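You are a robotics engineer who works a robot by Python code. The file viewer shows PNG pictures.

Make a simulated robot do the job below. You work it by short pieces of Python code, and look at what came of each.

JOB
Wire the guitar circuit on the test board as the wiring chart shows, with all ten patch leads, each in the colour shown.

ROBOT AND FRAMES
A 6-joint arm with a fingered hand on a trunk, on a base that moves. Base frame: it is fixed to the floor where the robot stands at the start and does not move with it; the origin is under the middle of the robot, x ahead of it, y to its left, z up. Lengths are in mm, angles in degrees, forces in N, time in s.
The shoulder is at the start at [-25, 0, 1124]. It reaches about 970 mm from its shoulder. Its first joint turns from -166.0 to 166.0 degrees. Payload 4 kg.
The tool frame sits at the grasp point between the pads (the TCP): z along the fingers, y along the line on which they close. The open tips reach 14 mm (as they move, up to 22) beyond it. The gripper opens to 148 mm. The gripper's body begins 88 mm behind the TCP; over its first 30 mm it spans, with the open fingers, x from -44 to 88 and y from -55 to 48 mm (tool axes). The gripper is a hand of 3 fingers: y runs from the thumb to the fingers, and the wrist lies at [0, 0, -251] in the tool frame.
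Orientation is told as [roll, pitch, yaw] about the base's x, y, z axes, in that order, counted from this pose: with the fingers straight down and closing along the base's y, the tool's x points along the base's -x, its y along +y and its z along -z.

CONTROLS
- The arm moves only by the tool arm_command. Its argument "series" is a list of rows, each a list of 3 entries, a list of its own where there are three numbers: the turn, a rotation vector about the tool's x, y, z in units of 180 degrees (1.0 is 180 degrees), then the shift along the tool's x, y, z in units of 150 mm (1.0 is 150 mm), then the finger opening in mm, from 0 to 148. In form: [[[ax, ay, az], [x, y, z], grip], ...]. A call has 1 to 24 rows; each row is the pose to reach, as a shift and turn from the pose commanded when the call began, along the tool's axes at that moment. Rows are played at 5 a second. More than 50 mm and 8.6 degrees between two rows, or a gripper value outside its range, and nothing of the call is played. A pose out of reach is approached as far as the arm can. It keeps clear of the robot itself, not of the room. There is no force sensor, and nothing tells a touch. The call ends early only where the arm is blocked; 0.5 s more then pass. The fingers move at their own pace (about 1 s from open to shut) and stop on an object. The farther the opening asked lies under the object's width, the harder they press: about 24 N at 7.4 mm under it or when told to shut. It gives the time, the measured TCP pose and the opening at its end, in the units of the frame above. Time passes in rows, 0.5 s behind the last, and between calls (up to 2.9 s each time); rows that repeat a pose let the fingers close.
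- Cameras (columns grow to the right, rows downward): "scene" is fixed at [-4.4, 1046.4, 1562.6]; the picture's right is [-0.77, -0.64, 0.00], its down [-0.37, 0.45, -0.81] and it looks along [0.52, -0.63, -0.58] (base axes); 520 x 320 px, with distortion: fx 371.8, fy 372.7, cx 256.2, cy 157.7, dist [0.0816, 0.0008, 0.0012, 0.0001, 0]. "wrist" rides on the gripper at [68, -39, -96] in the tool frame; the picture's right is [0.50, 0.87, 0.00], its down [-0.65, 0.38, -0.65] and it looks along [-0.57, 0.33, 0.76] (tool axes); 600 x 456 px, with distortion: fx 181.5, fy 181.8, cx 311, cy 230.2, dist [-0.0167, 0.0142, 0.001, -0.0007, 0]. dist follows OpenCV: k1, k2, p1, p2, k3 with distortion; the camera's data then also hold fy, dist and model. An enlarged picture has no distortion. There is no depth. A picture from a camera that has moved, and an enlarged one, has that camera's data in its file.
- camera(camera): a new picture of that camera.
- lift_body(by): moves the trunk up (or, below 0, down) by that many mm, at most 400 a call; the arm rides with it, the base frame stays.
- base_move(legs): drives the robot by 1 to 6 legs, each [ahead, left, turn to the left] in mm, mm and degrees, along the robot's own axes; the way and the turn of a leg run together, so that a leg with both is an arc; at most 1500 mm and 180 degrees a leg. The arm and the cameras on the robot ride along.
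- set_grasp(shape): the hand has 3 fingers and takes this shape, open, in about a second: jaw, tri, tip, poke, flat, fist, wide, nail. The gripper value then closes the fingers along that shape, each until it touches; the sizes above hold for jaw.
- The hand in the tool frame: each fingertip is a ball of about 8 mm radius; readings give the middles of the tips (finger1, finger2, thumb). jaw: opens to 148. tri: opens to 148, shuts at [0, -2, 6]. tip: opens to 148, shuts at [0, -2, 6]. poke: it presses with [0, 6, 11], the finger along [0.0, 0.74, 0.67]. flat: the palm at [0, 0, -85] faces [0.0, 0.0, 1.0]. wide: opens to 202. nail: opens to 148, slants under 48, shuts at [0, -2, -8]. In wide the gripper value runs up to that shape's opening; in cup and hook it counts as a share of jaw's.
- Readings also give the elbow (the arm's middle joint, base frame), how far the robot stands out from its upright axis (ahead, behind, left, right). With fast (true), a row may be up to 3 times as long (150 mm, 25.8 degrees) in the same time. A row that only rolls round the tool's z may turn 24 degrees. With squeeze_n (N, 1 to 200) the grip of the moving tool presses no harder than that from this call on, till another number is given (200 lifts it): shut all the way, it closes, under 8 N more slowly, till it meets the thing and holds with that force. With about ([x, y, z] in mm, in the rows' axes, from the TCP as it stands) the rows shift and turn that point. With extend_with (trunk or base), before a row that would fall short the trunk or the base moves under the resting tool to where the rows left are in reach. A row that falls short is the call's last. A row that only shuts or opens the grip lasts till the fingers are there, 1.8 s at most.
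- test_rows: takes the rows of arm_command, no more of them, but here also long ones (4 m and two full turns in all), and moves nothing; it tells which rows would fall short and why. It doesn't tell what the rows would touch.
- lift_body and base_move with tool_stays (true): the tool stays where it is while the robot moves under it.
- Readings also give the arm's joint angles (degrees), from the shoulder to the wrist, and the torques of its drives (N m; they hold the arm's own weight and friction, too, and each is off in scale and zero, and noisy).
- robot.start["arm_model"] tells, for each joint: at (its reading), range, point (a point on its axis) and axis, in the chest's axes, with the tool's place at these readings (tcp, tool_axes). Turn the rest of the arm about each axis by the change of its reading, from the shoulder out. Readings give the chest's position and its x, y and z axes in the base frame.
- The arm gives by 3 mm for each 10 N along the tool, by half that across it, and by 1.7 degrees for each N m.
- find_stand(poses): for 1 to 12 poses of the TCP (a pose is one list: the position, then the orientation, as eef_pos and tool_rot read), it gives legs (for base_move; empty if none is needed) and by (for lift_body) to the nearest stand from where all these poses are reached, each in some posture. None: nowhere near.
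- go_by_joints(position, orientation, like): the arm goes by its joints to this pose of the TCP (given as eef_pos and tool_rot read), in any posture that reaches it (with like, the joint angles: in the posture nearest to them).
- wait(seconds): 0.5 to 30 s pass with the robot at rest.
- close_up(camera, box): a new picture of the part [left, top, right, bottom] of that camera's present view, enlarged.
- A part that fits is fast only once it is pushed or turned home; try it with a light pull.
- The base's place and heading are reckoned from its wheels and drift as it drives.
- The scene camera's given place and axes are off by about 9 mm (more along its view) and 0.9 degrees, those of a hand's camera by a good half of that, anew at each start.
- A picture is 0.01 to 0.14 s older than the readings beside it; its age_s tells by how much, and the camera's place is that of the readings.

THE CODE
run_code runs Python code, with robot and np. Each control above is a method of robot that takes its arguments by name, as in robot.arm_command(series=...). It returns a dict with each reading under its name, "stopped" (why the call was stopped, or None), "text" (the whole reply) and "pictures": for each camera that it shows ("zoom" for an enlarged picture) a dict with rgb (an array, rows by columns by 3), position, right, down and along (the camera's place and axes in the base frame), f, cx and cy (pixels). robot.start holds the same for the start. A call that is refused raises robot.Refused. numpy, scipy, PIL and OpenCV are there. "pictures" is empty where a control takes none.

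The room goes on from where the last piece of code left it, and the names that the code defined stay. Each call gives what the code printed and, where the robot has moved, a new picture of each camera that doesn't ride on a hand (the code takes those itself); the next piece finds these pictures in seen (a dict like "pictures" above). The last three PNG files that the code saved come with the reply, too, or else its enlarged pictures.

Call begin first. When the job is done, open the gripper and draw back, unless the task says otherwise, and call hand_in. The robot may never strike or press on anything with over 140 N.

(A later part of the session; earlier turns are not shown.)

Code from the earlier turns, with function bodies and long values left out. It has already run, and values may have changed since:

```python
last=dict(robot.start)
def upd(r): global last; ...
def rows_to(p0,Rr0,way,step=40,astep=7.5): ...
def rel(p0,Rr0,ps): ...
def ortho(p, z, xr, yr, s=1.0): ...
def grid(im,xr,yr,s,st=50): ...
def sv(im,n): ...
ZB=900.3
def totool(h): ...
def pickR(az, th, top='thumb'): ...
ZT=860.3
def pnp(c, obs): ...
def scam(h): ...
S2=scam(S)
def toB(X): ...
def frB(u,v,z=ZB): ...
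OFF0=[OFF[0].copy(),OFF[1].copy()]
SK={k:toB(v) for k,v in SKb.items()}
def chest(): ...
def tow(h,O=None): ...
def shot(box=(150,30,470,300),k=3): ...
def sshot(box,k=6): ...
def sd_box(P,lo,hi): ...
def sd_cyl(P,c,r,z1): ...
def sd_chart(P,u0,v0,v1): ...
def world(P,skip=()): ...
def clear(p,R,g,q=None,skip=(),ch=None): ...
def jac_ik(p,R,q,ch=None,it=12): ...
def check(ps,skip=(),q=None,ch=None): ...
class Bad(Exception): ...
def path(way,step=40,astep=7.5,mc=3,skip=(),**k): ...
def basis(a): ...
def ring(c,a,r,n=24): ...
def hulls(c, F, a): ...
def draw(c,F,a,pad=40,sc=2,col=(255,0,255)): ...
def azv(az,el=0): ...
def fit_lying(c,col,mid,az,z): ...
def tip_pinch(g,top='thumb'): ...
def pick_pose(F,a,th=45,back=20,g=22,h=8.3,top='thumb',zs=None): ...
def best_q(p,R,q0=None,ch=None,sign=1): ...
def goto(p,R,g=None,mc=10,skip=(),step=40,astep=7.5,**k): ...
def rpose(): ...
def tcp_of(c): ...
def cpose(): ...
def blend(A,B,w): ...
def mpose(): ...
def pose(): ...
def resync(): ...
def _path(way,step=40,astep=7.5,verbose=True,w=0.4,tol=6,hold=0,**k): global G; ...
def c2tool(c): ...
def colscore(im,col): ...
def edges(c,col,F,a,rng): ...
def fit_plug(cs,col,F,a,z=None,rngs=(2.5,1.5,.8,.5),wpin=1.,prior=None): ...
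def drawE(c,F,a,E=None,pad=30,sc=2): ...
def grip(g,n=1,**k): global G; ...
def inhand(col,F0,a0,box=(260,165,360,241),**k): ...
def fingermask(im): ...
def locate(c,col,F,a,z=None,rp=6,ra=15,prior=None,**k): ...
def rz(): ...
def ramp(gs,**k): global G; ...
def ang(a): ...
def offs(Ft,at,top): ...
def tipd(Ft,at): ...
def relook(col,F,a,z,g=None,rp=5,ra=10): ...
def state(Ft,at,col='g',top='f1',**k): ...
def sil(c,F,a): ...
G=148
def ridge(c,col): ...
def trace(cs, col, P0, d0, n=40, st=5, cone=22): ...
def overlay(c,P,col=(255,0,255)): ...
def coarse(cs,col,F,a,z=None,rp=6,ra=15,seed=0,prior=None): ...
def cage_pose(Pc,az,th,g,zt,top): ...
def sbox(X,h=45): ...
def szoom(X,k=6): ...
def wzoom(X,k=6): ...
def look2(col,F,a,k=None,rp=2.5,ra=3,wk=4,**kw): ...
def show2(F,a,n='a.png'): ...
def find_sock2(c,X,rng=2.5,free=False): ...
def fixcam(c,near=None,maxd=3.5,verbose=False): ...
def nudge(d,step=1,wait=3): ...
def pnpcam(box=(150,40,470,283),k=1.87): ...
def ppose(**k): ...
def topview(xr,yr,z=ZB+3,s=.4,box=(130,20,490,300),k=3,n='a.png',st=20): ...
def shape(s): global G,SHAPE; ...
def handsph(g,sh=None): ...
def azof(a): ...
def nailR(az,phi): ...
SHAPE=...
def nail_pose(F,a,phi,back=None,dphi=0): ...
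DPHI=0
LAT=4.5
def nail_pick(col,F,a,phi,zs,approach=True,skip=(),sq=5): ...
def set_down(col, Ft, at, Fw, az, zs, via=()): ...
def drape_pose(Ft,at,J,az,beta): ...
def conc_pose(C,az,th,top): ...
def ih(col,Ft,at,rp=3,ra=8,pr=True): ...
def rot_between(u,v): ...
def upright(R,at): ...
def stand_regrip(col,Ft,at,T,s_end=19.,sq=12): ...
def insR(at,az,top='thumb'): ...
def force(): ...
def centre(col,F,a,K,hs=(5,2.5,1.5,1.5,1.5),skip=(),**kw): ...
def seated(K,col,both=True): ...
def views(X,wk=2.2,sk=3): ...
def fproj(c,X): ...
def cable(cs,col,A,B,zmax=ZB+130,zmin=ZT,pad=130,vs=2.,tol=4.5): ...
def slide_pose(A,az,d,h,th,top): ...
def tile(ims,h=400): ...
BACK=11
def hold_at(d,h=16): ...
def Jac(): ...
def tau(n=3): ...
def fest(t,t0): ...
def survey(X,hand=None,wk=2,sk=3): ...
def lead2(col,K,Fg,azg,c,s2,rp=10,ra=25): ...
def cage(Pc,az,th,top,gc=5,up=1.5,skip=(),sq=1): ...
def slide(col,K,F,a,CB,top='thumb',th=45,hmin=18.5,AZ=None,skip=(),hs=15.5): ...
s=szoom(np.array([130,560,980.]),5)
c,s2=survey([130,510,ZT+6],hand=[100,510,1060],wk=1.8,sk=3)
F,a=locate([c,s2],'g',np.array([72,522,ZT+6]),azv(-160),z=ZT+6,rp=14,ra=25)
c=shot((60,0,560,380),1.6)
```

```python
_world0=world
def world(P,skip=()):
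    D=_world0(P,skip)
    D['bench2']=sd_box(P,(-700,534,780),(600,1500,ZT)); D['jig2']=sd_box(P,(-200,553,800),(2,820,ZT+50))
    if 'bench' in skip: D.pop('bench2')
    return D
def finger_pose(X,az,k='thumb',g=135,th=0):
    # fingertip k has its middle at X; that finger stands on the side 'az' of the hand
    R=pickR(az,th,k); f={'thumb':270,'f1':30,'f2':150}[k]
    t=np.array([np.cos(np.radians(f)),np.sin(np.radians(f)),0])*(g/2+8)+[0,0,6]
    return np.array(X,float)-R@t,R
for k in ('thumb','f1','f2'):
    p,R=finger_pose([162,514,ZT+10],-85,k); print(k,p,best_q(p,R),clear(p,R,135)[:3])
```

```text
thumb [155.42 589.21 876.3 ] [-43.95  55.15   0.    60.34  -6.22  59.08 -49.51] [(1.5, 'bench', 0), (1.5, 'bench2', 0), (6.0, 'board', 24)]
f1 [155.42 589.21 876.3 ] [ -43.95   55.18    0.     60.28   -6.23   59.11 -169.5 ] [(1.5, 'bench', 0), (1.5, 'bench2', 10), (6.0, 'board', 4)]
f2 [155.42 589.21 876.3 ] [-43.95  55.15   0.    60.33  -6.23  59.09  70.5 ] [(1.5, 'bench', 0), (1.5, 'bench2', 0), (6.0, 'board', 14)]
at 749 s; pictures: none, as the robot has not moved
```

```python
p,R=finger_pose([160,515,ZT+10],-85,'thumb')
goto(p+[0,0,90],R,135,hold=1,verbose=False)
path([(p+[0,0,25],R)],step=20,hold=1,w=.6,verbose=False); i1=szoom(np.array([150,530,880.]),5)['rgb']
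path([(p,R)],step=6,hold=1,w=0,mc=0,verbose=False)
path([(p+azv(100)*48,R)],step=4,hold=1,w=0,mc=0,verbose=False); i2=szoom(np.array([150,550,880.]),5)['rgb']
path([(p+azv(100)*44+[0,0,60],R)],step=15,w=0,mc=0,verbose=False)
c,s2=survey([150,560,ZT+6],hand=[120,560,1030],wk=2,sk=3)
F,a=locate([c],'g',np.array([135,560,ZT+6]),azv(-160),z=ZT+6,rp=14,ra=30); print(F,azof(a),fit_plug.info,c.get('fix'),s2.get('fix'))
sv(tile([i1,i2,drawE(c,F,a,fit_plug.E[0],pad=200)],400),'a.png')
```

```text
[120.03 534.57 866.29] -139.10475484930274 (65, 47) [-0.58 -0.73  0.  ] [ 0.11 -0.2   0.  ]
at 760 s; pictures: scene, a.png
```

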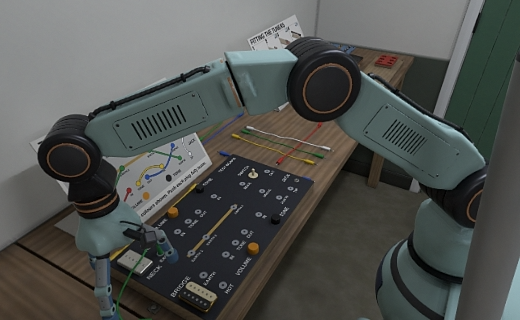

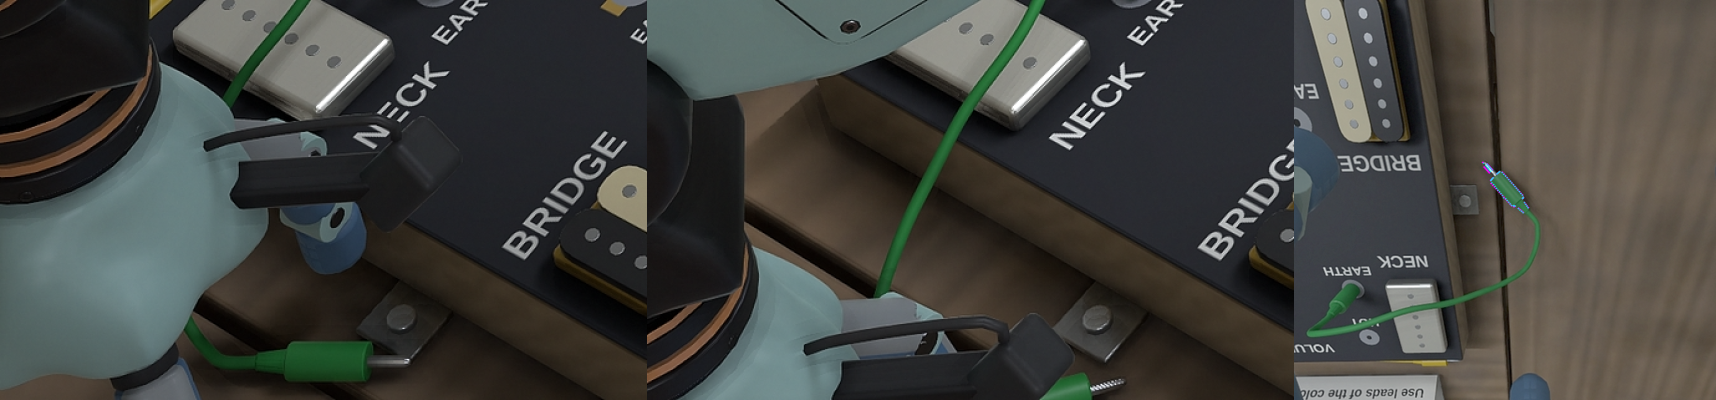

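```python
X0=np.array([134,520,ZT+11.])
p,R=finger_pose(X0,-85,'thumb')
goto(p+[0,0,70],R,135,hold=1,verbose=False)
path([(p+[0,0,25],R)],step=20,hold=1,w=.6,verbose=False)
path([(p,R)],step=6,hold=1,w=0,mc=0,verbose=False)
path([(p+azv(105)*8+[0,0,-1.5],R),(p+azv(105)*48+[0,0,-1.5],R)],step=4,hold=1,w=0,mc=0,verbose=False)
path([(p+azv(105)*44+[0,0,60],R)],step=15,w=0,mc=0,verbose=False)
c,s2=survey([130,560,ZT+6],hand=[100,560,1030],wk=2,sk=3)
F,a=locate([c],'g',np.array([112,565,ZT+6]),azv(-160),z=ZT+6,rp=14,ra=30); print(F,azof(a),fit_plug.info,c.get('fix'),s2.get('fix'))
sv(drawE(c,F,a,fit_plug.E[0],pad=200),'a.png')
SH=SHAPE;SHAPE='nail'
for phi in range(0,360,60):
    p,R=nail_pose(F,a,phi); q=best_q(p,R); print(phi,q,[x for x in clear(p,R,30,q) if 'bench' not in x[1]][:2])
SHAPE=SH
```

```text
[103.41 574.16 866.32] -176.47263474920666 (65, 47) [-0.07 -1.54  0.  ] [ 0.08 -0.22  0.  ]
0 [-45.67  50.71   0.    73.07  -7.08  51.01 -45.04] [(12.6, 'board', 26), (29.2, 'puB', 26)]
60 [ -45.04   49.82    0.     74.84   -7.1    50.08 -105.57] [(30.3, 'board', 6), (37.7, 'puB', 34)]
120 [ -45.67   50.73    0.     73.04   -7.08   51.04 -165.04] [(12.6, 'board', 6), (29.2, 'puB', 6)]
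180 [-45.04  49.83   0.    74.82  -7.1   50.09 134.43] [(30.3, 'board', 16), (39.2, 'puB', 16)]
240 [-45.67  50.73   0.    73.03  -7.08  51.04  74.96] [(12.6, 'board', 16), (29.2, 'puB', 16)]
300 [-45.04  49.82   0.    74.84  -7.1   50.08  14.44] [(30.3, 'board', 26), (39.2, 'puB', 26)]
at 770 s; pictures: scene, a.png
```

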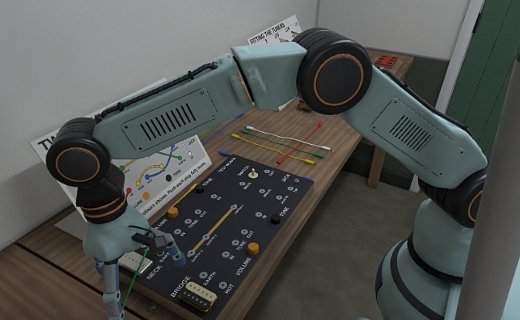

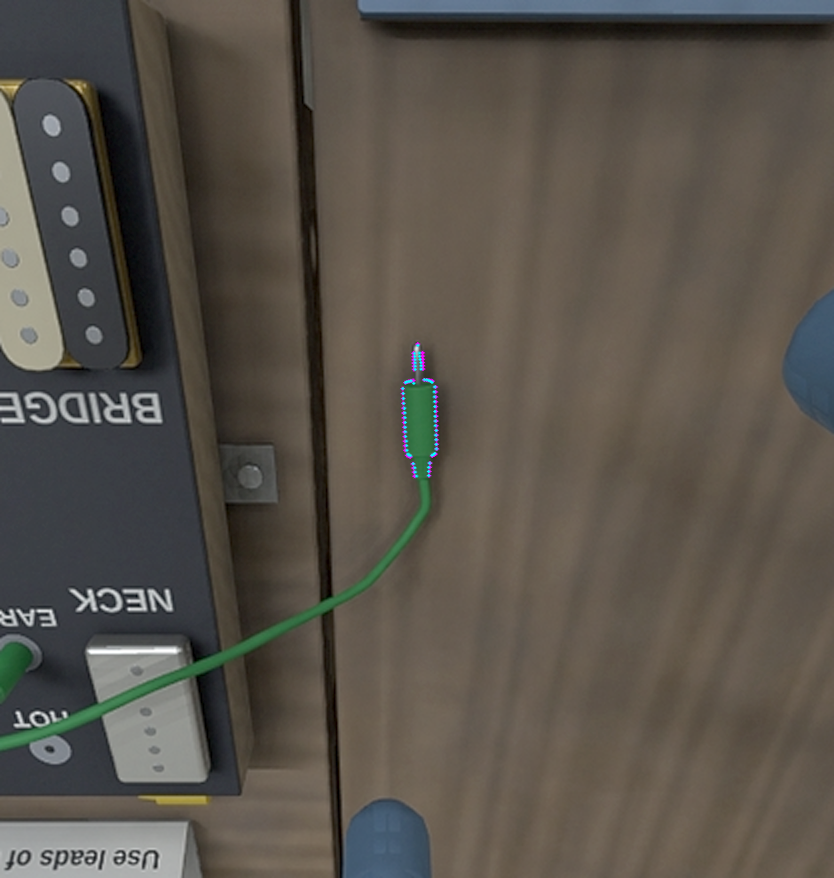

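```python
BACK=13
Ft,at=nail_pick('g',F,a,0,ZT)
for beta in (0,15,30,45):
    p,R=drape_pose(Ft,at,[-45,418,ZB+3],180,beta); q=best_q(p,R); print(beta,p,q,clear(p,R,30,q)[:3])
```

```text
refit [0.92 0.19 0.56] 1.2 (59, 45)
  down -2 4.9 [ 0.21  0.31 -1.06]
   r [15.3 16.4 16.5] z [-7.9 -7.8 -8.1] 18.9 776.8
  held [14.71 -4.88 -3.36] [ 1.   -0.02  0.08] 85.4 (44, 37) [13.8 12.  12.6] r [14.8 13.9 16.1] z [-8.8 -9.3 -9.8] 16.0 778.2
0 [-64.1  422.63 897.24] [-47.89  21.18   0.   127.42 -12.75  26.77 -31.36] [(19.3, 'board', 13), (25.4, 'puB', 15), (42.9, 'bench', 10)]
15 [-61.89 422.63 892.51] [-55.18  20.48   0.   135.02 -60.51  21.09  21.3 ] [(25.0, 'board', 13), (34.9, 'puB', 14), (43.4, 'bench', 10)]
30 [-58.52 422.63 888.5 ] [-62.89  24.28   0.   140.47 -97.53  32.92  65.45] [(30.9, 'board', 13), (41.2, 'puB', 13), (43.7, 'bench', 10)]
45 [-54.23 422.63 885.51] [ -69.89   32.59    0.    142.94 -108.05   51.2    85.41] [(35.7, 'board', 12), (42.5, 'bench', 20), (47.0, 'puB', 13)]
at 778 s; pictures: scene, a.png
```

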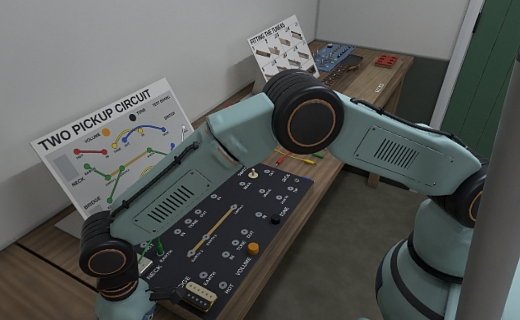

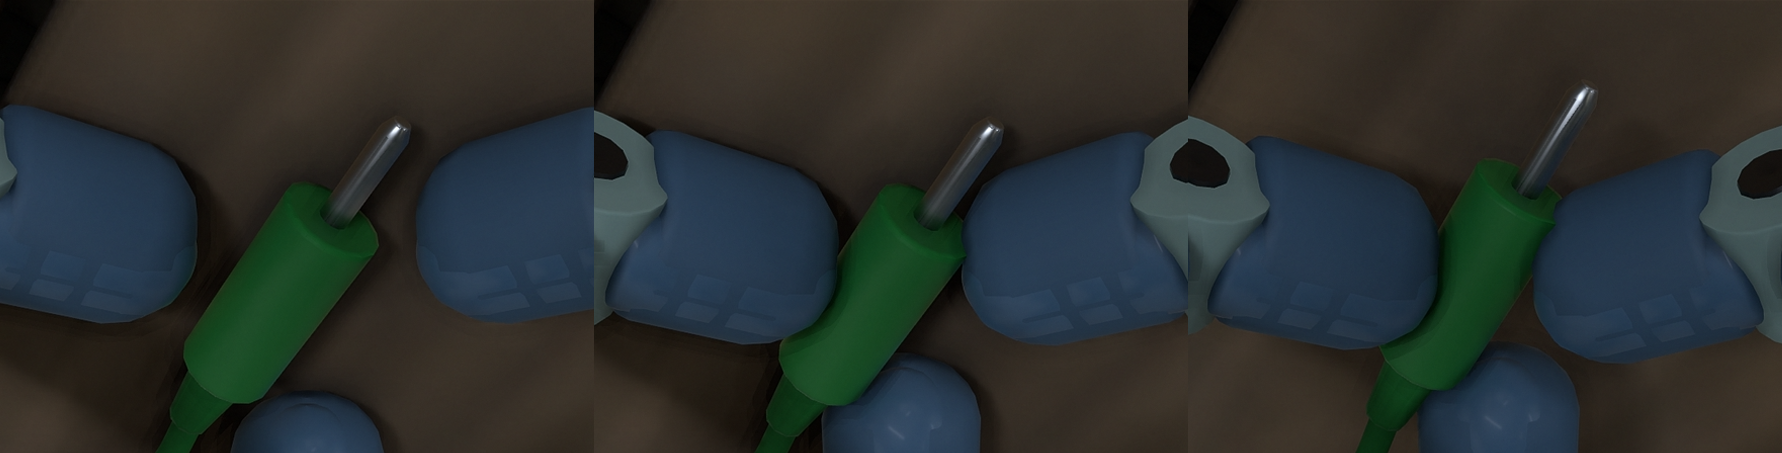

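```python
p0,R=pose(); t0=None
p1,R1=drape_pose(Ft,at,[-25,418,ZB+25],180,0)
path([(p0+[0,0,70],R),(np.array([40,470,955.]),R1),(p1,R1)],step=10,astep=5,hold=1)
Ft,at=ih('g',Ft,at); t0=tau(3); i1=ih.c['rgb']
p2,R2=drape_pose(Ft,at,[-42,418,ZB+5],180,0)
path([(p2,R2)],step=4,hold=1,w=0); print(fest(tau(2),t0))
Ft,at=ih('g',Ft,at)
sv(tile([i1,ih.c['rgb'],szoom(np.array([70,418,920.]),3)['rgb']],450),'a.png')
```

```text
at [-43.76 422.78 919.13] gap 15.2 q [-46.  20.   0. 124. -11.  31. -36.] clr (22.9, 'puB', 10)
   [15.16 -5.11 -3.26] [ 1.   -0.05  0.  ] ang 89.9 s [ -3.8 -27.4 -14. ] d [13.2 10.6 13.4] (42, 32) r [13.7 13.2 16.1] z [-9.2 -7.2 -9.8] 15.2 785.4
at [-60.61 422.37 901.97] gap 14.5 q [-48.  21.   0. 127. -12.  27. -30.] clr (28.6, 'board', 13)
[ 0.95 -0.4   1.23]
   [15.63 -5.71 -3.25] [ 1.   -0.08  0.  ] ang 90.0 s [ -4.7 -29.4 -14.2] d [13.6 11.3 13.3] (40, 32) r [13.7 14.6 16.1] z [-9.2 -7.5 -9.8] 14.5 788.6
at 789 s; pictures: scene, a.png
```

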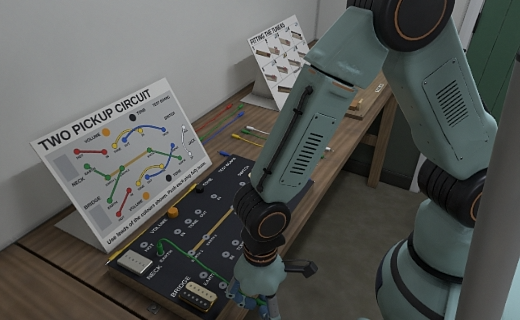

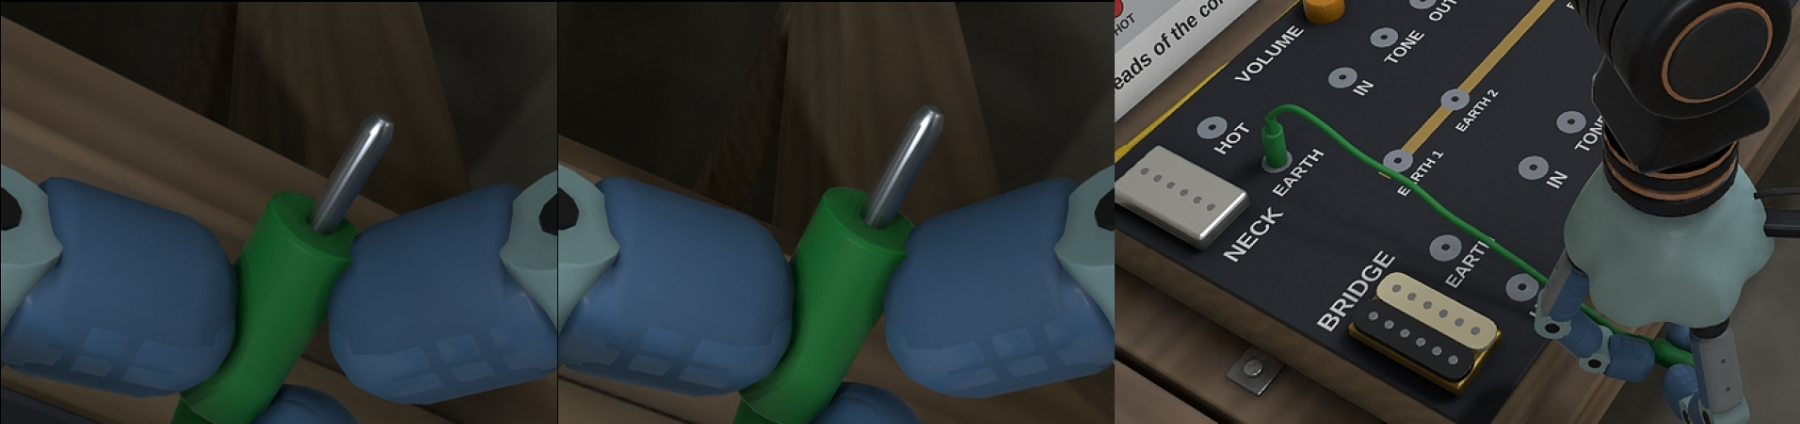

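```python
way=[drape_pose(Ft,at,[-42+b/20,418,ZB+5-b/5],180,b) for b in (10,20,30,40)]
path(way,step=4,astep=3,hold=2,w=0)
Ft,at=ih('g',Ft,at)
ramp(list(np.linspace(16,40,12)),squeeze_n=5)
p,R=pose(); path([(p-R[:,2]*50,R)],step=10,hold=3,w=.5)
X=np.array([-42,418,875.])
c=wzoom(X,3); s=szoom(X,6)
sv(tile([c['rgb'],s['rgb']],500),'a.png')
```

```text
at [-51.67 422.46 883.26] gap 13.9 q [ -67.   30.    0.  142. -107.   45.   84.] clr (29.6, 'board', 14)
   [14.26 -5.16 -1.19] [ 0.98 -0.12 -0.14] ang 98.1 s [ -2.6 -27.2 -10.9] d [14.3 13.5 16.2] (36, 25) r [13.7 14.6 16.1] z [-9.2 -7.5 -9.8] 13.9 792.3
at [-83.9  421.65 921.05] gap 38.2 q [-74.  23.   0. 145. -96.  45.  78.] clr (34.7, 'board', 11)
at 797 s; pictures: scene, a.png
```

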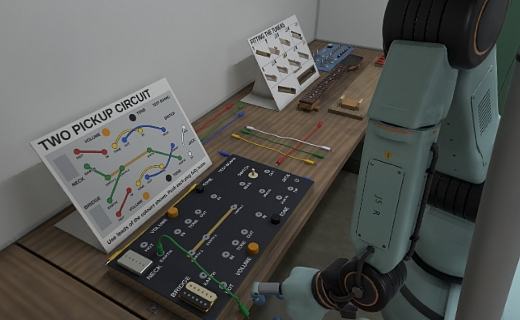

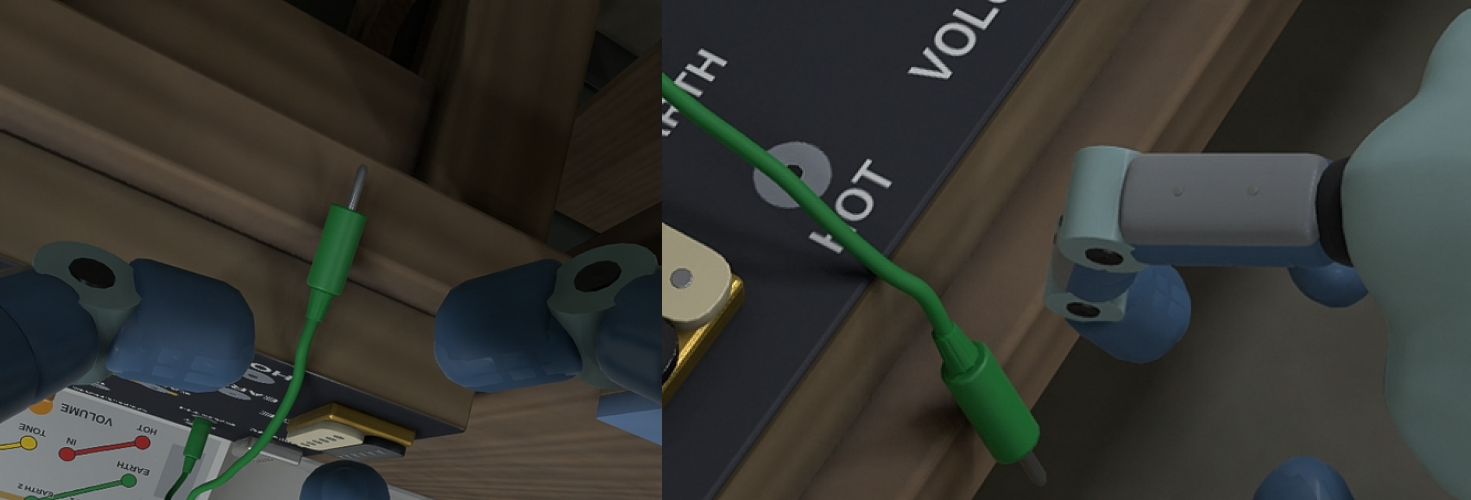

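```python
F,a=locate([c,s],'g',np.array([-42,418,860.]),azv(180,-60),rp=12,ra=25); print(F,a,azof(a),np.degrees(np.arccos(-a[2])),fit_plug.info)
sv(tile([drawE(c,F,a,fit_plug.E[0],pad=80),drawE(s,F,a,fit_plug.E[1],pad=80)],500),'a.png')
```

```text
[-29.88 421.54 853.46] [-0.46 -0.08 -0.89] -170.6501410839639 27.617644223822428 (123, 83)
at 797 s; pictures: a.png
```

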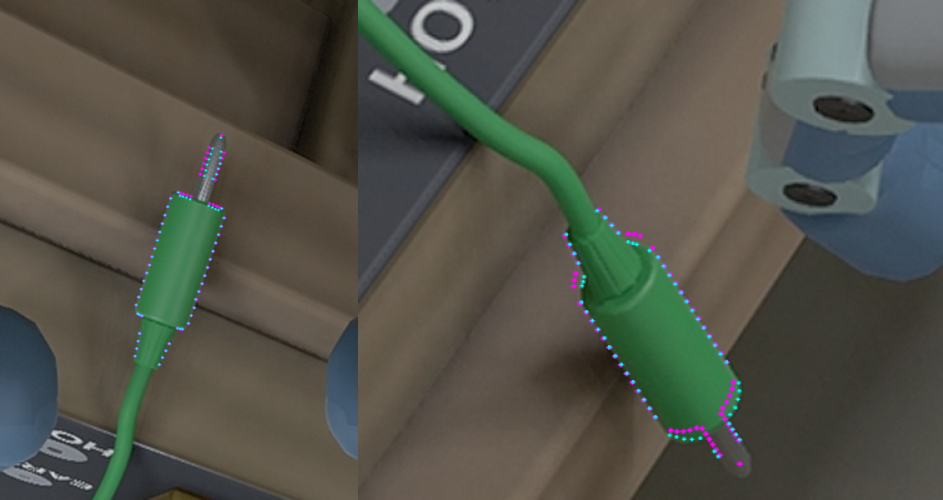

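```python
p,R=pose(); path([(p+[10,0,50],R)],step=20,verbose=False); shape('jaw')
for th in (-10,-15,-20,-25):
  for SG in (17,20):
    for top in ('thumb','f1'):
        p,R=conc_pose(F-a*SG+[-1.5,0,.7],180,th,top); q=best_q(p,R); print(th,SG,top,q,clear(p,R,22,q)[:2],clear(p,R,14,q)[:1])
```

```text
!! stop None err [ -5.87   2.57 -25.85] 0.1
t: 798.1
eef_pos: [257.9, 702.1, 945.2]
tool_rot: [3.6, -39.8, 4.4]
finger_gap: 38.2
shape: nail
fingertips: [[23.5, 14.0, -8.5], [-23.0, 14.4, -7.7], [0.1, -28.1, -8.2]]
joint angles: [-73.3, 18.2, 0.0, 144.2, -91.0, 44.7, 70.0]
joint torques: [-0.29, -12.35, 0.31, -3.78, -0.34, 0.64, -0.06]
elbow: [127.9, 542.6, 1456.7]
out of reach, approached as far as the arm can: row 2 (row 2: the arm would meet the robot's body; short by 9.0 mm and 0.0 degrees)
joints allow a turn about the tool's z of: [100.0, -240.0]
trunk travel left (down, up): [-273.0, 44.0]
robot x, y, heading: [83.4, 384.9, 8.7]
stands out: [260.0, 279.0, 345.0, 260.0]
chest position: [27.6, 378.0, 1126.8]
chest axes: [[0.9794, 0.1507, -0.1343], [-0.1521, 0.9884, -0.0003], [0.1327, 0.0207, 0.9909]]
Traceback (most recent call last):
  File "code130", line 1, in <module>
    p,R=pose(); path([(p+[10,0,50],R)],step=20,verbose=False); shape('jaw')
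                ~~~~^^^^^^^^^^^^^^^^^^^^^^^^^^^^^^^^^^^^^^^^^
  File "code22", line 77, in path
    if not _path(way,step,astep,verbose=False,**k): raise Bad('stopped')
                                                    ^^^^^^^^^^^^^^^^^^^^
Bad: stopped
at 798 s; pictures: scene
```

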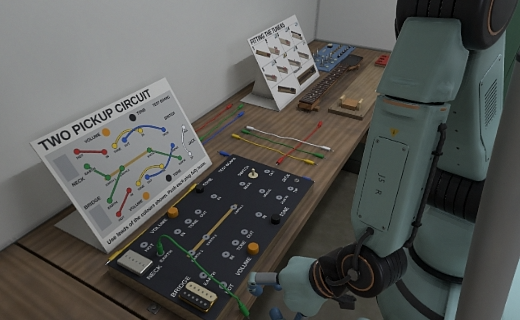

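```python
p,R=pose(); Rn=nailR(180,0); Rm=blend((p,R),(p,Rn),.55)[1]
path([(np.array([-60,422,950.]),Rm)],step=10,astep=4,hold=1); shape('jaw')
for th in (-10,-15,-20,-25):
  for SG in (17,20):
    for top in ('thumb','f1'):
        p,R=conc_pose(F-a*SG+[-1.5,0,.7],180,th,top); q=best_q(p,R); print(th,SG,top,q,clear(p,R,22,q)[:2],clear(p,R,14,q)[:1])
```

```text
!! stop None err [-19.69   2.11  -4.8 ] 21.4
t: 798.5
eef_pos: [258.0, 702.0, 945.2]
tool_rot: [3.9, -39.1, 4.2]
finger_gap: 38.2
shape: nail
fingertips: [[23.5, 14.0, -8.5], [-23.0, 14.4, -7.7], [0.1, -28.1, -8.2]]
joint angles: [-72.9, 17.9, 0.0, 144.1, -90.7, 44.0, 69.3]
joint torques: [-0.77, -12.33, -0.04, -3.54, -0.22, 0.58, -0.05]
elbow: [125.1, 536.1, 1462.3]
out of reach, approached as far as the arm can: row 2 (row 2: the arm would meet the robot's body; short by 6.0 mm and 6.0 degrees)
joints allow a turn about the tool's z of: [0.0, -240.0]
trunk travel left (down, up): [-273.0, 44.0]
robot x, y, heading: [83.4, 384.8, 8.7]
stands out: [260.0, 279.0, 345.0, 260.0]
chest position: [27.8, 377.6, 1126.8]
chest axes: [[0.9794, 0.1508, -0.1343], [-0.1522, 0.9884, 0.0001], [0.1328, 0.0204, 0.9909]]
Traceback (most recent call last):
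  File "code131", line 2, in <module>
    path([(np.array([-60,422,950.]),Rm)],step=10,astep=4,hold=1); shape('jaw')
    ~~~~^^^^^^^^^^^^^^^^^^^^^^^^^^^^^^^^^^^^^^^^^^^^^^^^^^^^^^^^
  File "code22", line 77, in path
    if not _path(way,step,astep,verbose=False,**k): raise Bad('stopped')
                                                    ^^^^^^^^^^^^^^^^^^^^
Bad: stopped
at 799 s; pictures: scene
```

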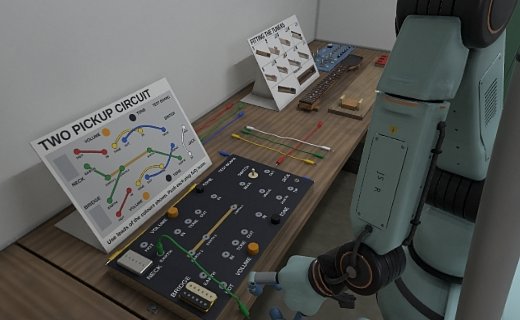

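```python
def test(way,step=25,astep=7.5):
    p0,R0_=pose(); way=[(np.array(w[0],float),w[1],G) for w in way]
    ps=rows_to(p0,R0_,way,step,astep)
    if len(ps)>24: ps=[ps[i] for i in np.linspace(0,len(ps)-1,24).round().astype(int)]
    r=robot.test_rows(series=rel(p0,R0_,ps)); return r['text']
p,R=pose(); print(p)
for z in (915,930):
    print(test([(np.array([-72,424,z]),R),(np.array([-55,422,z]),Rm)],10,4))
```

```text
[-79.63 422.59 945.06]
every row is in reach
fingertips at the last pose, as now bent (base frame): [[256.0, 715.0, 916.0], [301.0, 722.0, 931.0], [285.0, 677.0, 923.0]]
every row is in reach
fingertips at the last pose, as now bent (base frame): [[256.0, 715.0, 931.0], [302.0, 722.0, 946.0], [285.0, 677.0, 938.0]]
at 799 s; pictures: scene
```

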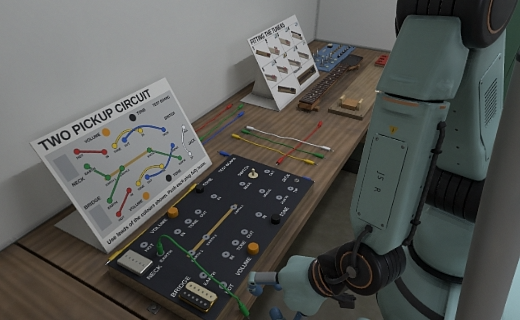

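```python
path([(np.array([-72,424,930.]),R),(np.array([-55,422,930.]),Rm),(np.array([-20,422,965.]),blend((p,Rm),(p,Rn),.5)[1])],step=10,astep=4,hold=1); shape('jaw')
for th in (-10,-15,-20,-25):
  for SG in (17,20):
    for top in ('thumb',):
        p,R=conc_pose(F-a*SG+[-1.5,0,.7],180,th,top); q=best_q(p,R); print(th,SG,top,q,clear(p,R,22,q)[:2],clear(p,R,14,q)[:1])
```

```text
at [-19.55 422.14 965.34] gap 38.2 q [-48.  13.   0. 125. -23.  33. -24.] clr (46.9, 'puB', 12)
-10 17 thumb [-47.95  24.77   0.   128.03 -41.54  19.64  85.  ] [(-1.6, 'board', 4), (2.1, 'bench', 0)] [(0.1, 'board', 4)]
-10 20 thumb [-47.87  24.46   0.   127.82 -40.59  20.01  83.91] [(-2.7, 'board', 4), (4.7, 'bench', 0)] [(-1.1, 'board', 4)]
-15 17 thumb [-50.33  24.6    0.   130.76 -61.94  19.39 107.14] [(1.1, 'board', 4), (2.9, 'bench', 0)] [(2.4, 'bench', 0)]
-15 20 thumb [-50.23  24.26   0.   130.57 -60.65  19.62 105.69] [(0.2, 'board', 4), (5.5, 'bench', 0)] [(1.7, 'board', 4)]
-20 17 thumb [-52.79  24.94   0.   133.25 -80.36  21.74 127.57] [(3.7, 'bench', 0), (3.8, 'board', 3)] [(3.0, 'bench', 0)]
-20 20 thumb [-52.68  24.56   0.   133.08 -79.11  21.8  126.12] [(2.4, 'board', 3), (6.3, 'bench', 0)] [(4.3, 'board', 3)]
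-25 17 thumb [-55.3   25.8    0.   135.45 -93.72  26.05 143.21] [(4.4, 'bench', 0), (5.5, 'board', 0)] [(3.6, 'bench', 0)]
-25 20 thumb [-55.19  25.4    0.   135.3  -92.72  25.99 141.98] [(4.1, 'board', 0), (7.1, 'bench', 0)] [(5.9, 'board', 0)]
at 803 s; pictures: scene
```

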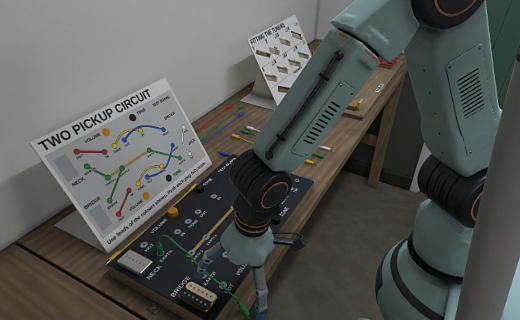

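```python
grip(24,1,squeeze_n=200)
p,R=conc_pose(F-a*17.5+[-1.5,0,.7],180,-17,'thumb')
p0,R0_=pose(); pre=p-R[:,2]*42
way=[(p0+(pre-p0)*t+[0,0,20*np.sin(np.pi*t)],blend((p0,R0_),(p,R),t)[1]) for t in np.linspace(0,1,8)[1:]]
txt=test(way+[(p,R)]); print(txt)
if txt.startswith('every'):
    path(way,step=15,astep=7,hold=2,w=.6)
    c2=wzoom(F-a*15,4); s=fixcam(szoom(F+[25,0,30],6),F)
    F2,a2=locate([c,c2,s],'g',F,a,rp=3,ra=5); print(F2,a2,fit_plug.info,s.get('fix'),[len(e) for e in fit_plug.E])
    sv(tile([drawE(c2,F2,a2,fit_plug.E[1],pad=120),drawE(s,F2,a2,fit_plug.E[2],pad=120)],500),'a.png')
```

```text
every row is in reach
fingertips at the last pose, as now bent (base frame): [[319.0, 728.0, 873.0], [324.0, 698.0, 873.0], [295.0, 708.0, 864.0]]
at [-36.88 423.58 916.15] gap 23.5 q [-53.  18.   0. 133. -56.  23. 103.] clr (19.5, 'board', 0)
[-28.98 421.71 853.04] [-0.5  -0.09 -0.86] (166, 71) [ 0.34 -0.28  0.  ] [65, 64, 37]
at 809 s; pictures: scene, a.png
```

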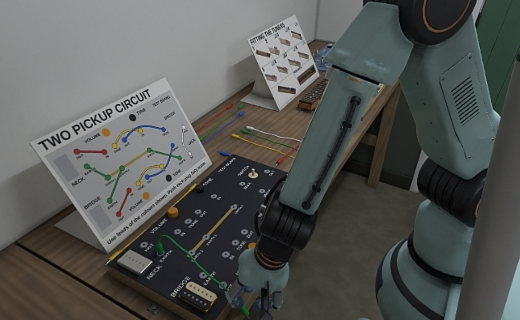

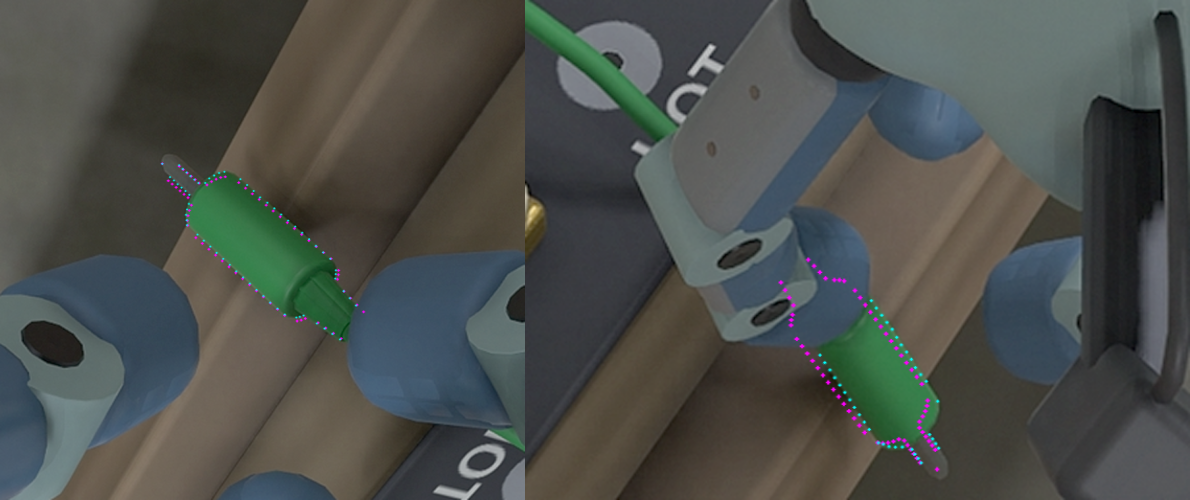

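```python
F=(F+F2)/2; a=(a+a2)/np.linalg.norm(a+a2)
p,R=conc_pose(F-a*17.5+[-1.,0,.5],180,-17,'thumb')
path([(p-R[:,2]*12,R)],step=8,hold=1,w=.5,mc=0,verbose=False); i0=shot((260,162,360,238),6)['rgb']
path([(p,R)],step=4,hold=1,w=0,mc=0,verbose=False)
Ft,at=ih('g',R.T@(F-p),R.T@a); i1=ih.c['rgb']
ramp(list(np.linspace(24,8,14))+[8]*3,squeeze_n=5); Ft,at=ih('g',Ft,at); i2=ih.c['rgb']
sv(tile([i0,i1,i2],450),'a.png')
```

```text
[  0.61 -12.13  19.75] [-0.06 -0.71  0.7 ] ang 45.8 s [-26.2 -24.4  -3.9] d [15.7 19.6 15.3] (45, 43) r [19.5 19.5 19.9] z [6.2 5.9 6.1] 23.5 810.9
   [  0.72 -10.88  20.04] [ 0.05 -0.63  0.78] ang 39.0 s [-22.9 -24.5 -10.8] d [12.9 11.6 12.2] (38, 36) r [13.8 13.4 13.6] z [4.4 3.5 4. ] 18.1 814.4
at 815 s; pictures: scene, a.png
```

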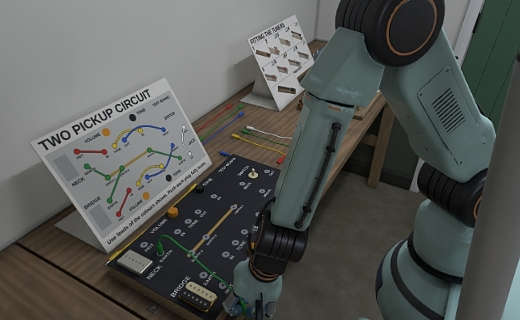

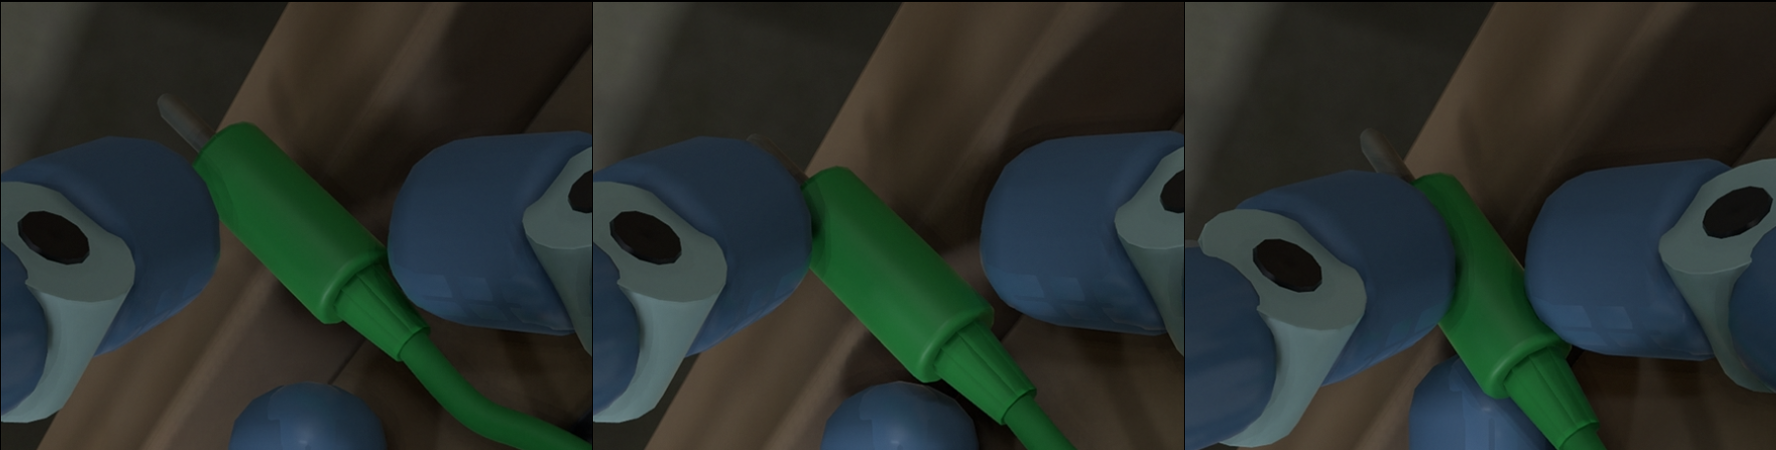

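```python
p,R=pose()
path([(p-R[:,2]*10+[0,0,2],R),(p-R[:,2]*15+[3,0,45],R)],step=5,hold=1,w=0,mc=0,verbose=False)
Ft,at=ih('g',Ft,at); ims=[ih.c['rgb']]
p,R=pose(); R2=pickR(180,0,'thumb')
path([(np.array([-5,420,960.]),blend((p,R),(p,R2),.6)[1]),(np.array([25,420,975.]),R2)],step=8,astep=3,hold=1,w=.4)
Ft,at=ih('g',Ft,at); ims.append(ih.c['rgb'])
for sq in (12,2,14):
    grip(8,3,squeeze_n=sq); Ft,at=ih('g',Ft,at)
ims.append(ih.c['rgb'])
sv(tile(ims,450),'a.png')
```

```text
[-0.39 -8.58 22.21] [ 0.02 -0.54  0.84] ang 32.5 s [-23.4 -24.2 -11.9] d [12.6 11.1 13.7] (35, 29) r [13.3 13.4 13.7] z [4.1 3.5 4.8] 15.9 817.8
at [ 25.39 420.06 974.9 ] gap 17.2 q [-40.  18.   0. 112.  -7.  44.  44.] clr (28.6, 'board', 0)
   [-2.19 -6.53 25.55] [ 0.   -0.45  0.89] ang 26.8 s [-23.6 -25.7 -16.1] d [15.   9.5 15.9] (40, 28) r [13.9 13.4 13.3] z [5.4 3.5 4.1] 17.2 820.2
   [-1.79 -5.46 24.99] [ 0.02 -0.4   0.92] ang 23.8 s [-23.9 -24.2 -17.7] d [12.9  9.6 14.2] (39, 32) r [12.3 13.2 11.1] z [3.9 3.8 3.1] 17.1 820.9
   [-3.48 -1.67 27.8 ] [-0.07 -0.11  0.99] ang 7.5 s [-24.1 -24.2 -21.7] d [15.3 10.7 15. ] (38, 22) r [14.  12.8 14. ] z [5.6 3.8 4.8] 17.0 822.0
   [-3.04 -1.18 26.76] [-0.06 -0.07  1.  ] ang 5.2 s [-24.2 -23.3 -21.2] d [11.7  9.9 13.1] (22, 14) r [10.4 11.5 12.7] z [3.6 3.5 4.8] 15.7 823.0
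at 823 s; pictures: scene, a.png
```

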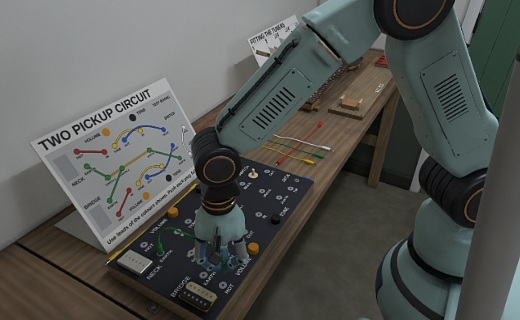

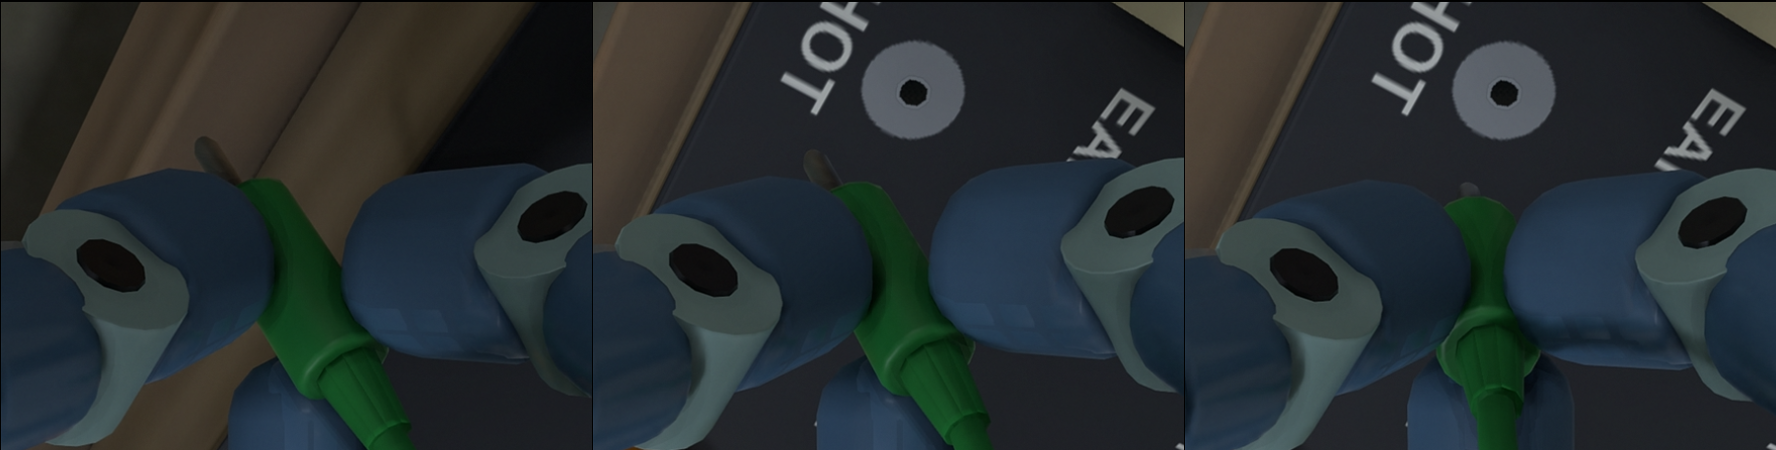

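```python
def hover(Ft,at,K,az,top='thumb',h=12):
    R=insR(at,az,top); return SK[K]+[0,0,h]-R@(Ft+13.5*at),R
ph,Rh=hover(Ft,at,'E1',-90,h=30)
path([(np.array([45,490,980.]),insR(at,220)),(np.array([100,510,980.]),insR(at,260)),(np.array([135,470,980.]),Rh),(ph,Rh)],step=15,astep=6,hold=2)
Ft,at=ih('g',Ft,at)
s=szoom(np.array([150,430,930.]),3)
p,R=pose(); F,a=look2('g',p+R@Ft,R@at,'E1'); 
sv(tile([s['rgb'],drawE(look2.c,F,a,look2.E[0],pad=90),drawE(look2.s,F,a,look2.E[1],pad=50)],450),'a.png')
```

```text
at [138.09 380.59 970.31] gap 15.8 q [-26.  28.   0.  95.   2.  52. -66.] clr (45.2, 'puB', 0)
   [-2.64 -0.81 26.61] [-0.04 -0.05  1.  ] ang 3.5 s [-23.7 -23.1 -21.3] d [11.8 10.  12.9] (23, 21) r [10.4 11.5 12.7] z [3.6 3.5 4.8] 15.8 828.7
  tip [-1.19 -2.05 31.32] axis [ 0.01  0.03 -1.  ] (49, 30) [24, 25] fix [-1.04  1.64  0.  ] [ 0.35 -0.17  0.  ]
at 829 s; pictures: scene, a.png
```

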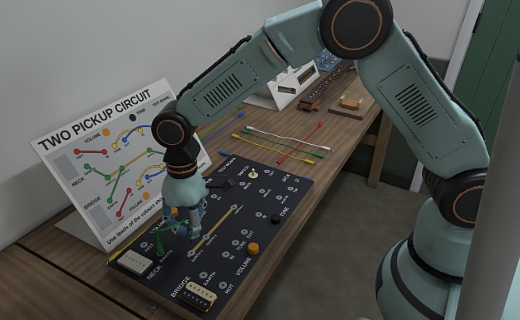

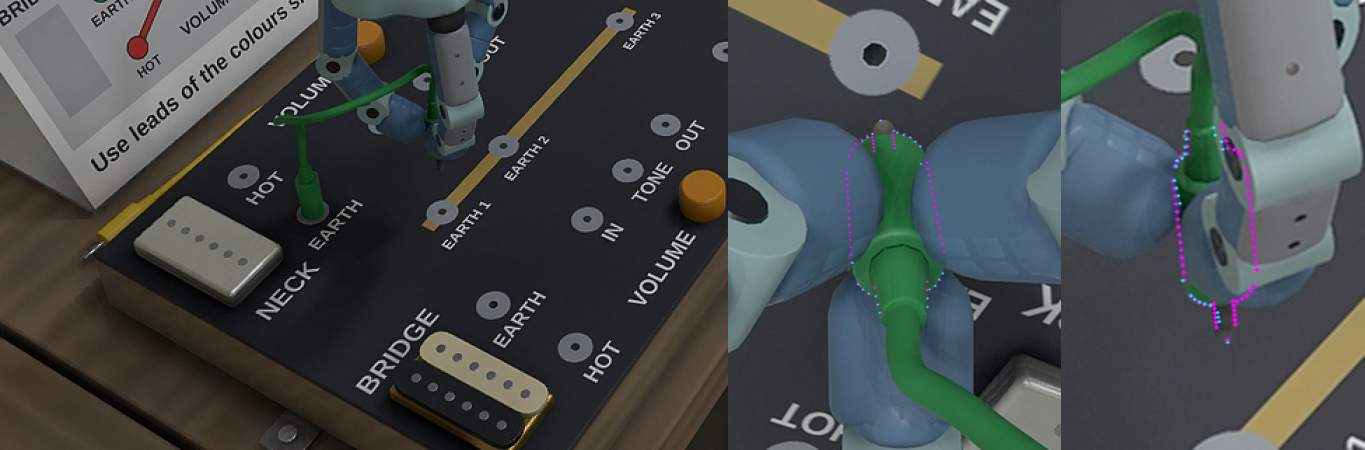

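```python
Sp=tow(S2,OFF0)['position']; print(Sp,azof(Sp-SK['E1']))
ph,Rh=hover(Ft,at,'E1',azof(Sp-SK['E1'])-180,h=12)
path([(ph,Rh)],step=8,astep=6,hold=2,w=.6)
p,R=pose(); F,a=look2('g',p+R@Ft,R@at,'E1')
F,a=centre('g',F,a,'E1'); show2(F,a)
```

```text
[-276.56  808.54 1560.34] 134.297307221523
at [138.07 381.1  953.25] gap 15.8 q [ -28.   30.    0.   94.   -2.   53. -106.] clr (37.2, 'board', 20)
  tip [-1.01 -1.37 14.36] axis [ 0.    0.01 -1.  ] (56, 40) [20, 36] fix [-0.44 -0.81  0.  ] [ 0.37 -0.19  0.  ]
  tip [-0.49 -0.08  4.39] axis [ 0.    0.01 -1.  ] (55, 35) [22, 33] fix [-0.25 -0.35  0.  ] [ 0.39 -0.22  0.  ]
  tip [-0.62  0.17  3.59] axis [ 0.    0.01 -1.  ] (53, 33) [22, 31] fix [-1.29 -1.53  0.  ] [ 0.38 -0.19  0.  ]
  tip [0.16 0.78 0.81] axis [ 0.    0.02 -1.  ] (55, 39) [23, 32] fix [-0.38  0.17  0.  ] [ 0.4  -0.26  0.  ]
  tip [-0.07 -0.18  1.54] axis [-0.02  0.02 -1.  ] (56, 32) [21, 35] fix [-0.65 -1.31  0.  ] [ 0.4  -0.25  0.  ]
at 834 s; pictures: scene, a.png
```

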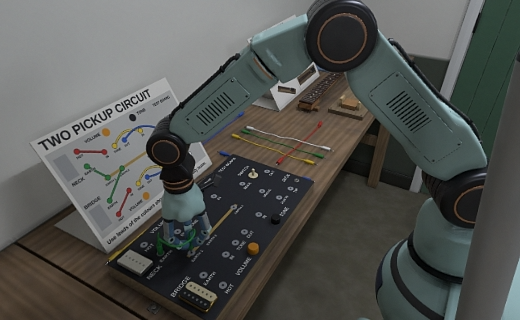

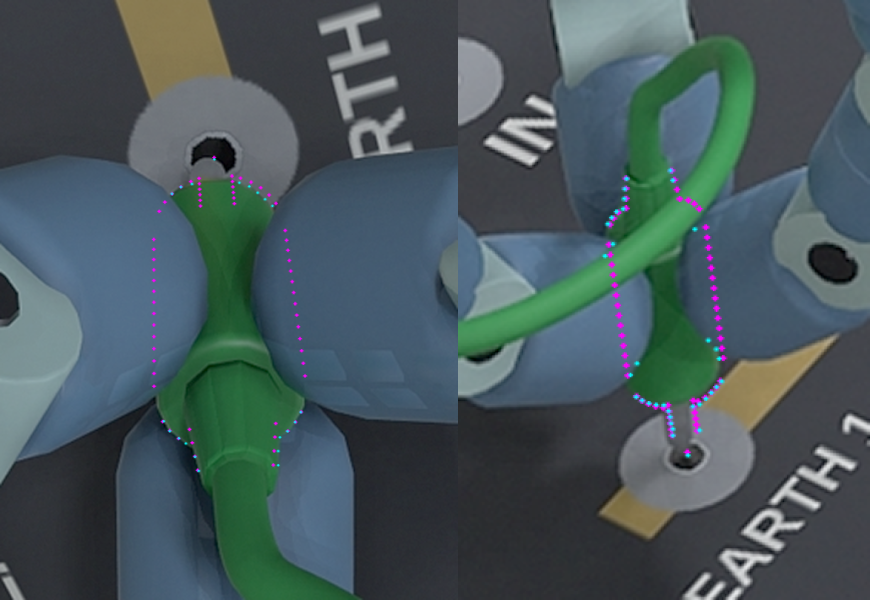

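```python
def push_in(col,K,F,a,fmax=14.5,zmax=24):
    f0=np.mean([force()]+[(upd(robot.wait(seconds=.5)),force())[1] for i in range(1)]); z=0; h0=(F+13.5*a-SK[K])[2]; ims=[]; log=[]
    while z<zmax:
        dz=2.5 if z<h0+11 else 1.5; z+=dz
        nudge([0,0,-dz],step=1.3,wait=0); f=force()-f0; log.append((round(z-h0,1),round(f,1)))
        if abs(z-h0-5)<1.3: ims.append(szoom(SK[K]+[0,0,14],6)['rgb'][60:260,160:360])
        if f>fmax or (f>7.5 and z-h0<6): break
    print('  push',log); ims.append(szoom(SK[K]+[0,0,14],6)['rgb'][60:260,160:360]); push_in.ims=ims
    return z-h0,f
push_in('g','E1',F,a); h=seated('E1','g',both=False); sv(tile(push_in.ims+[seated.im],450),'a.png')
```

```text
!! stop None err [-0.87  0.53  6.5 ] 0.4
t: 842.1
eef_pos: [480.7, 699.4, 923.1]
tool_rot: [2.5, 2.1, 54.2]
finger_gap: 15.3
shape: jaw
fingertips: [[8.6, 5.2, 3.1], [-10.1, 5.6, 3.2], [0.3, -11.1, 4.1]]
joint angles: [-27.8, 33.1, 0.0, 94.1, -2.4, 49.0, -106.0]
joint torques: [0.22, -12.15, -0.06, -2.38, -0.29, -0.24, -0.02]
elbow: [280.7, 528.0, 1386.9]
joints allow a turn about the tool's z of: [280.0, -60.0]
trunk travel left (down, up): [-273.0, 44.0]
robot x, y, heading: [83.4, 384.8, 8.7]
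stands out: [517.0, 280.0, 344.0, 260.0]
chest position: [25.9, 377.7, 1127.8]
chest axes: [[0.9795, 0.1509, -0.1333], [-0.1522, 0.9884, 0.0005], [0.1318, 0.0198, 0.9911]]
  push [(np.float64(1.0), np.float64(0.8)), (np.float64(3.5), np.float64(2.2)), (np.float64(6.0), np.float64(4.5)), (np.float64(8.5), np.float64(3.6)), (np.float64(11.0), np.float64(4.5)), (np.float64(13.5), np.float64(8.5)), (np.float64(15.0), np.float64(10.4)), (np.float64(16.5), np.float64(9.5)), (np.float64(18.0), np.float64(8.5)), (np.float64(19.5), np.float64(10.9)), (np.float64(21.0), np.float64(14.1)), (np.float64(22.5), np.float64(15.5))]
  seated E1 [-0.05 -0.04 -0.02] [-0.02  0.01 -1.  ] (29, 22)
at 842 s; pictures: scene, a.png
```

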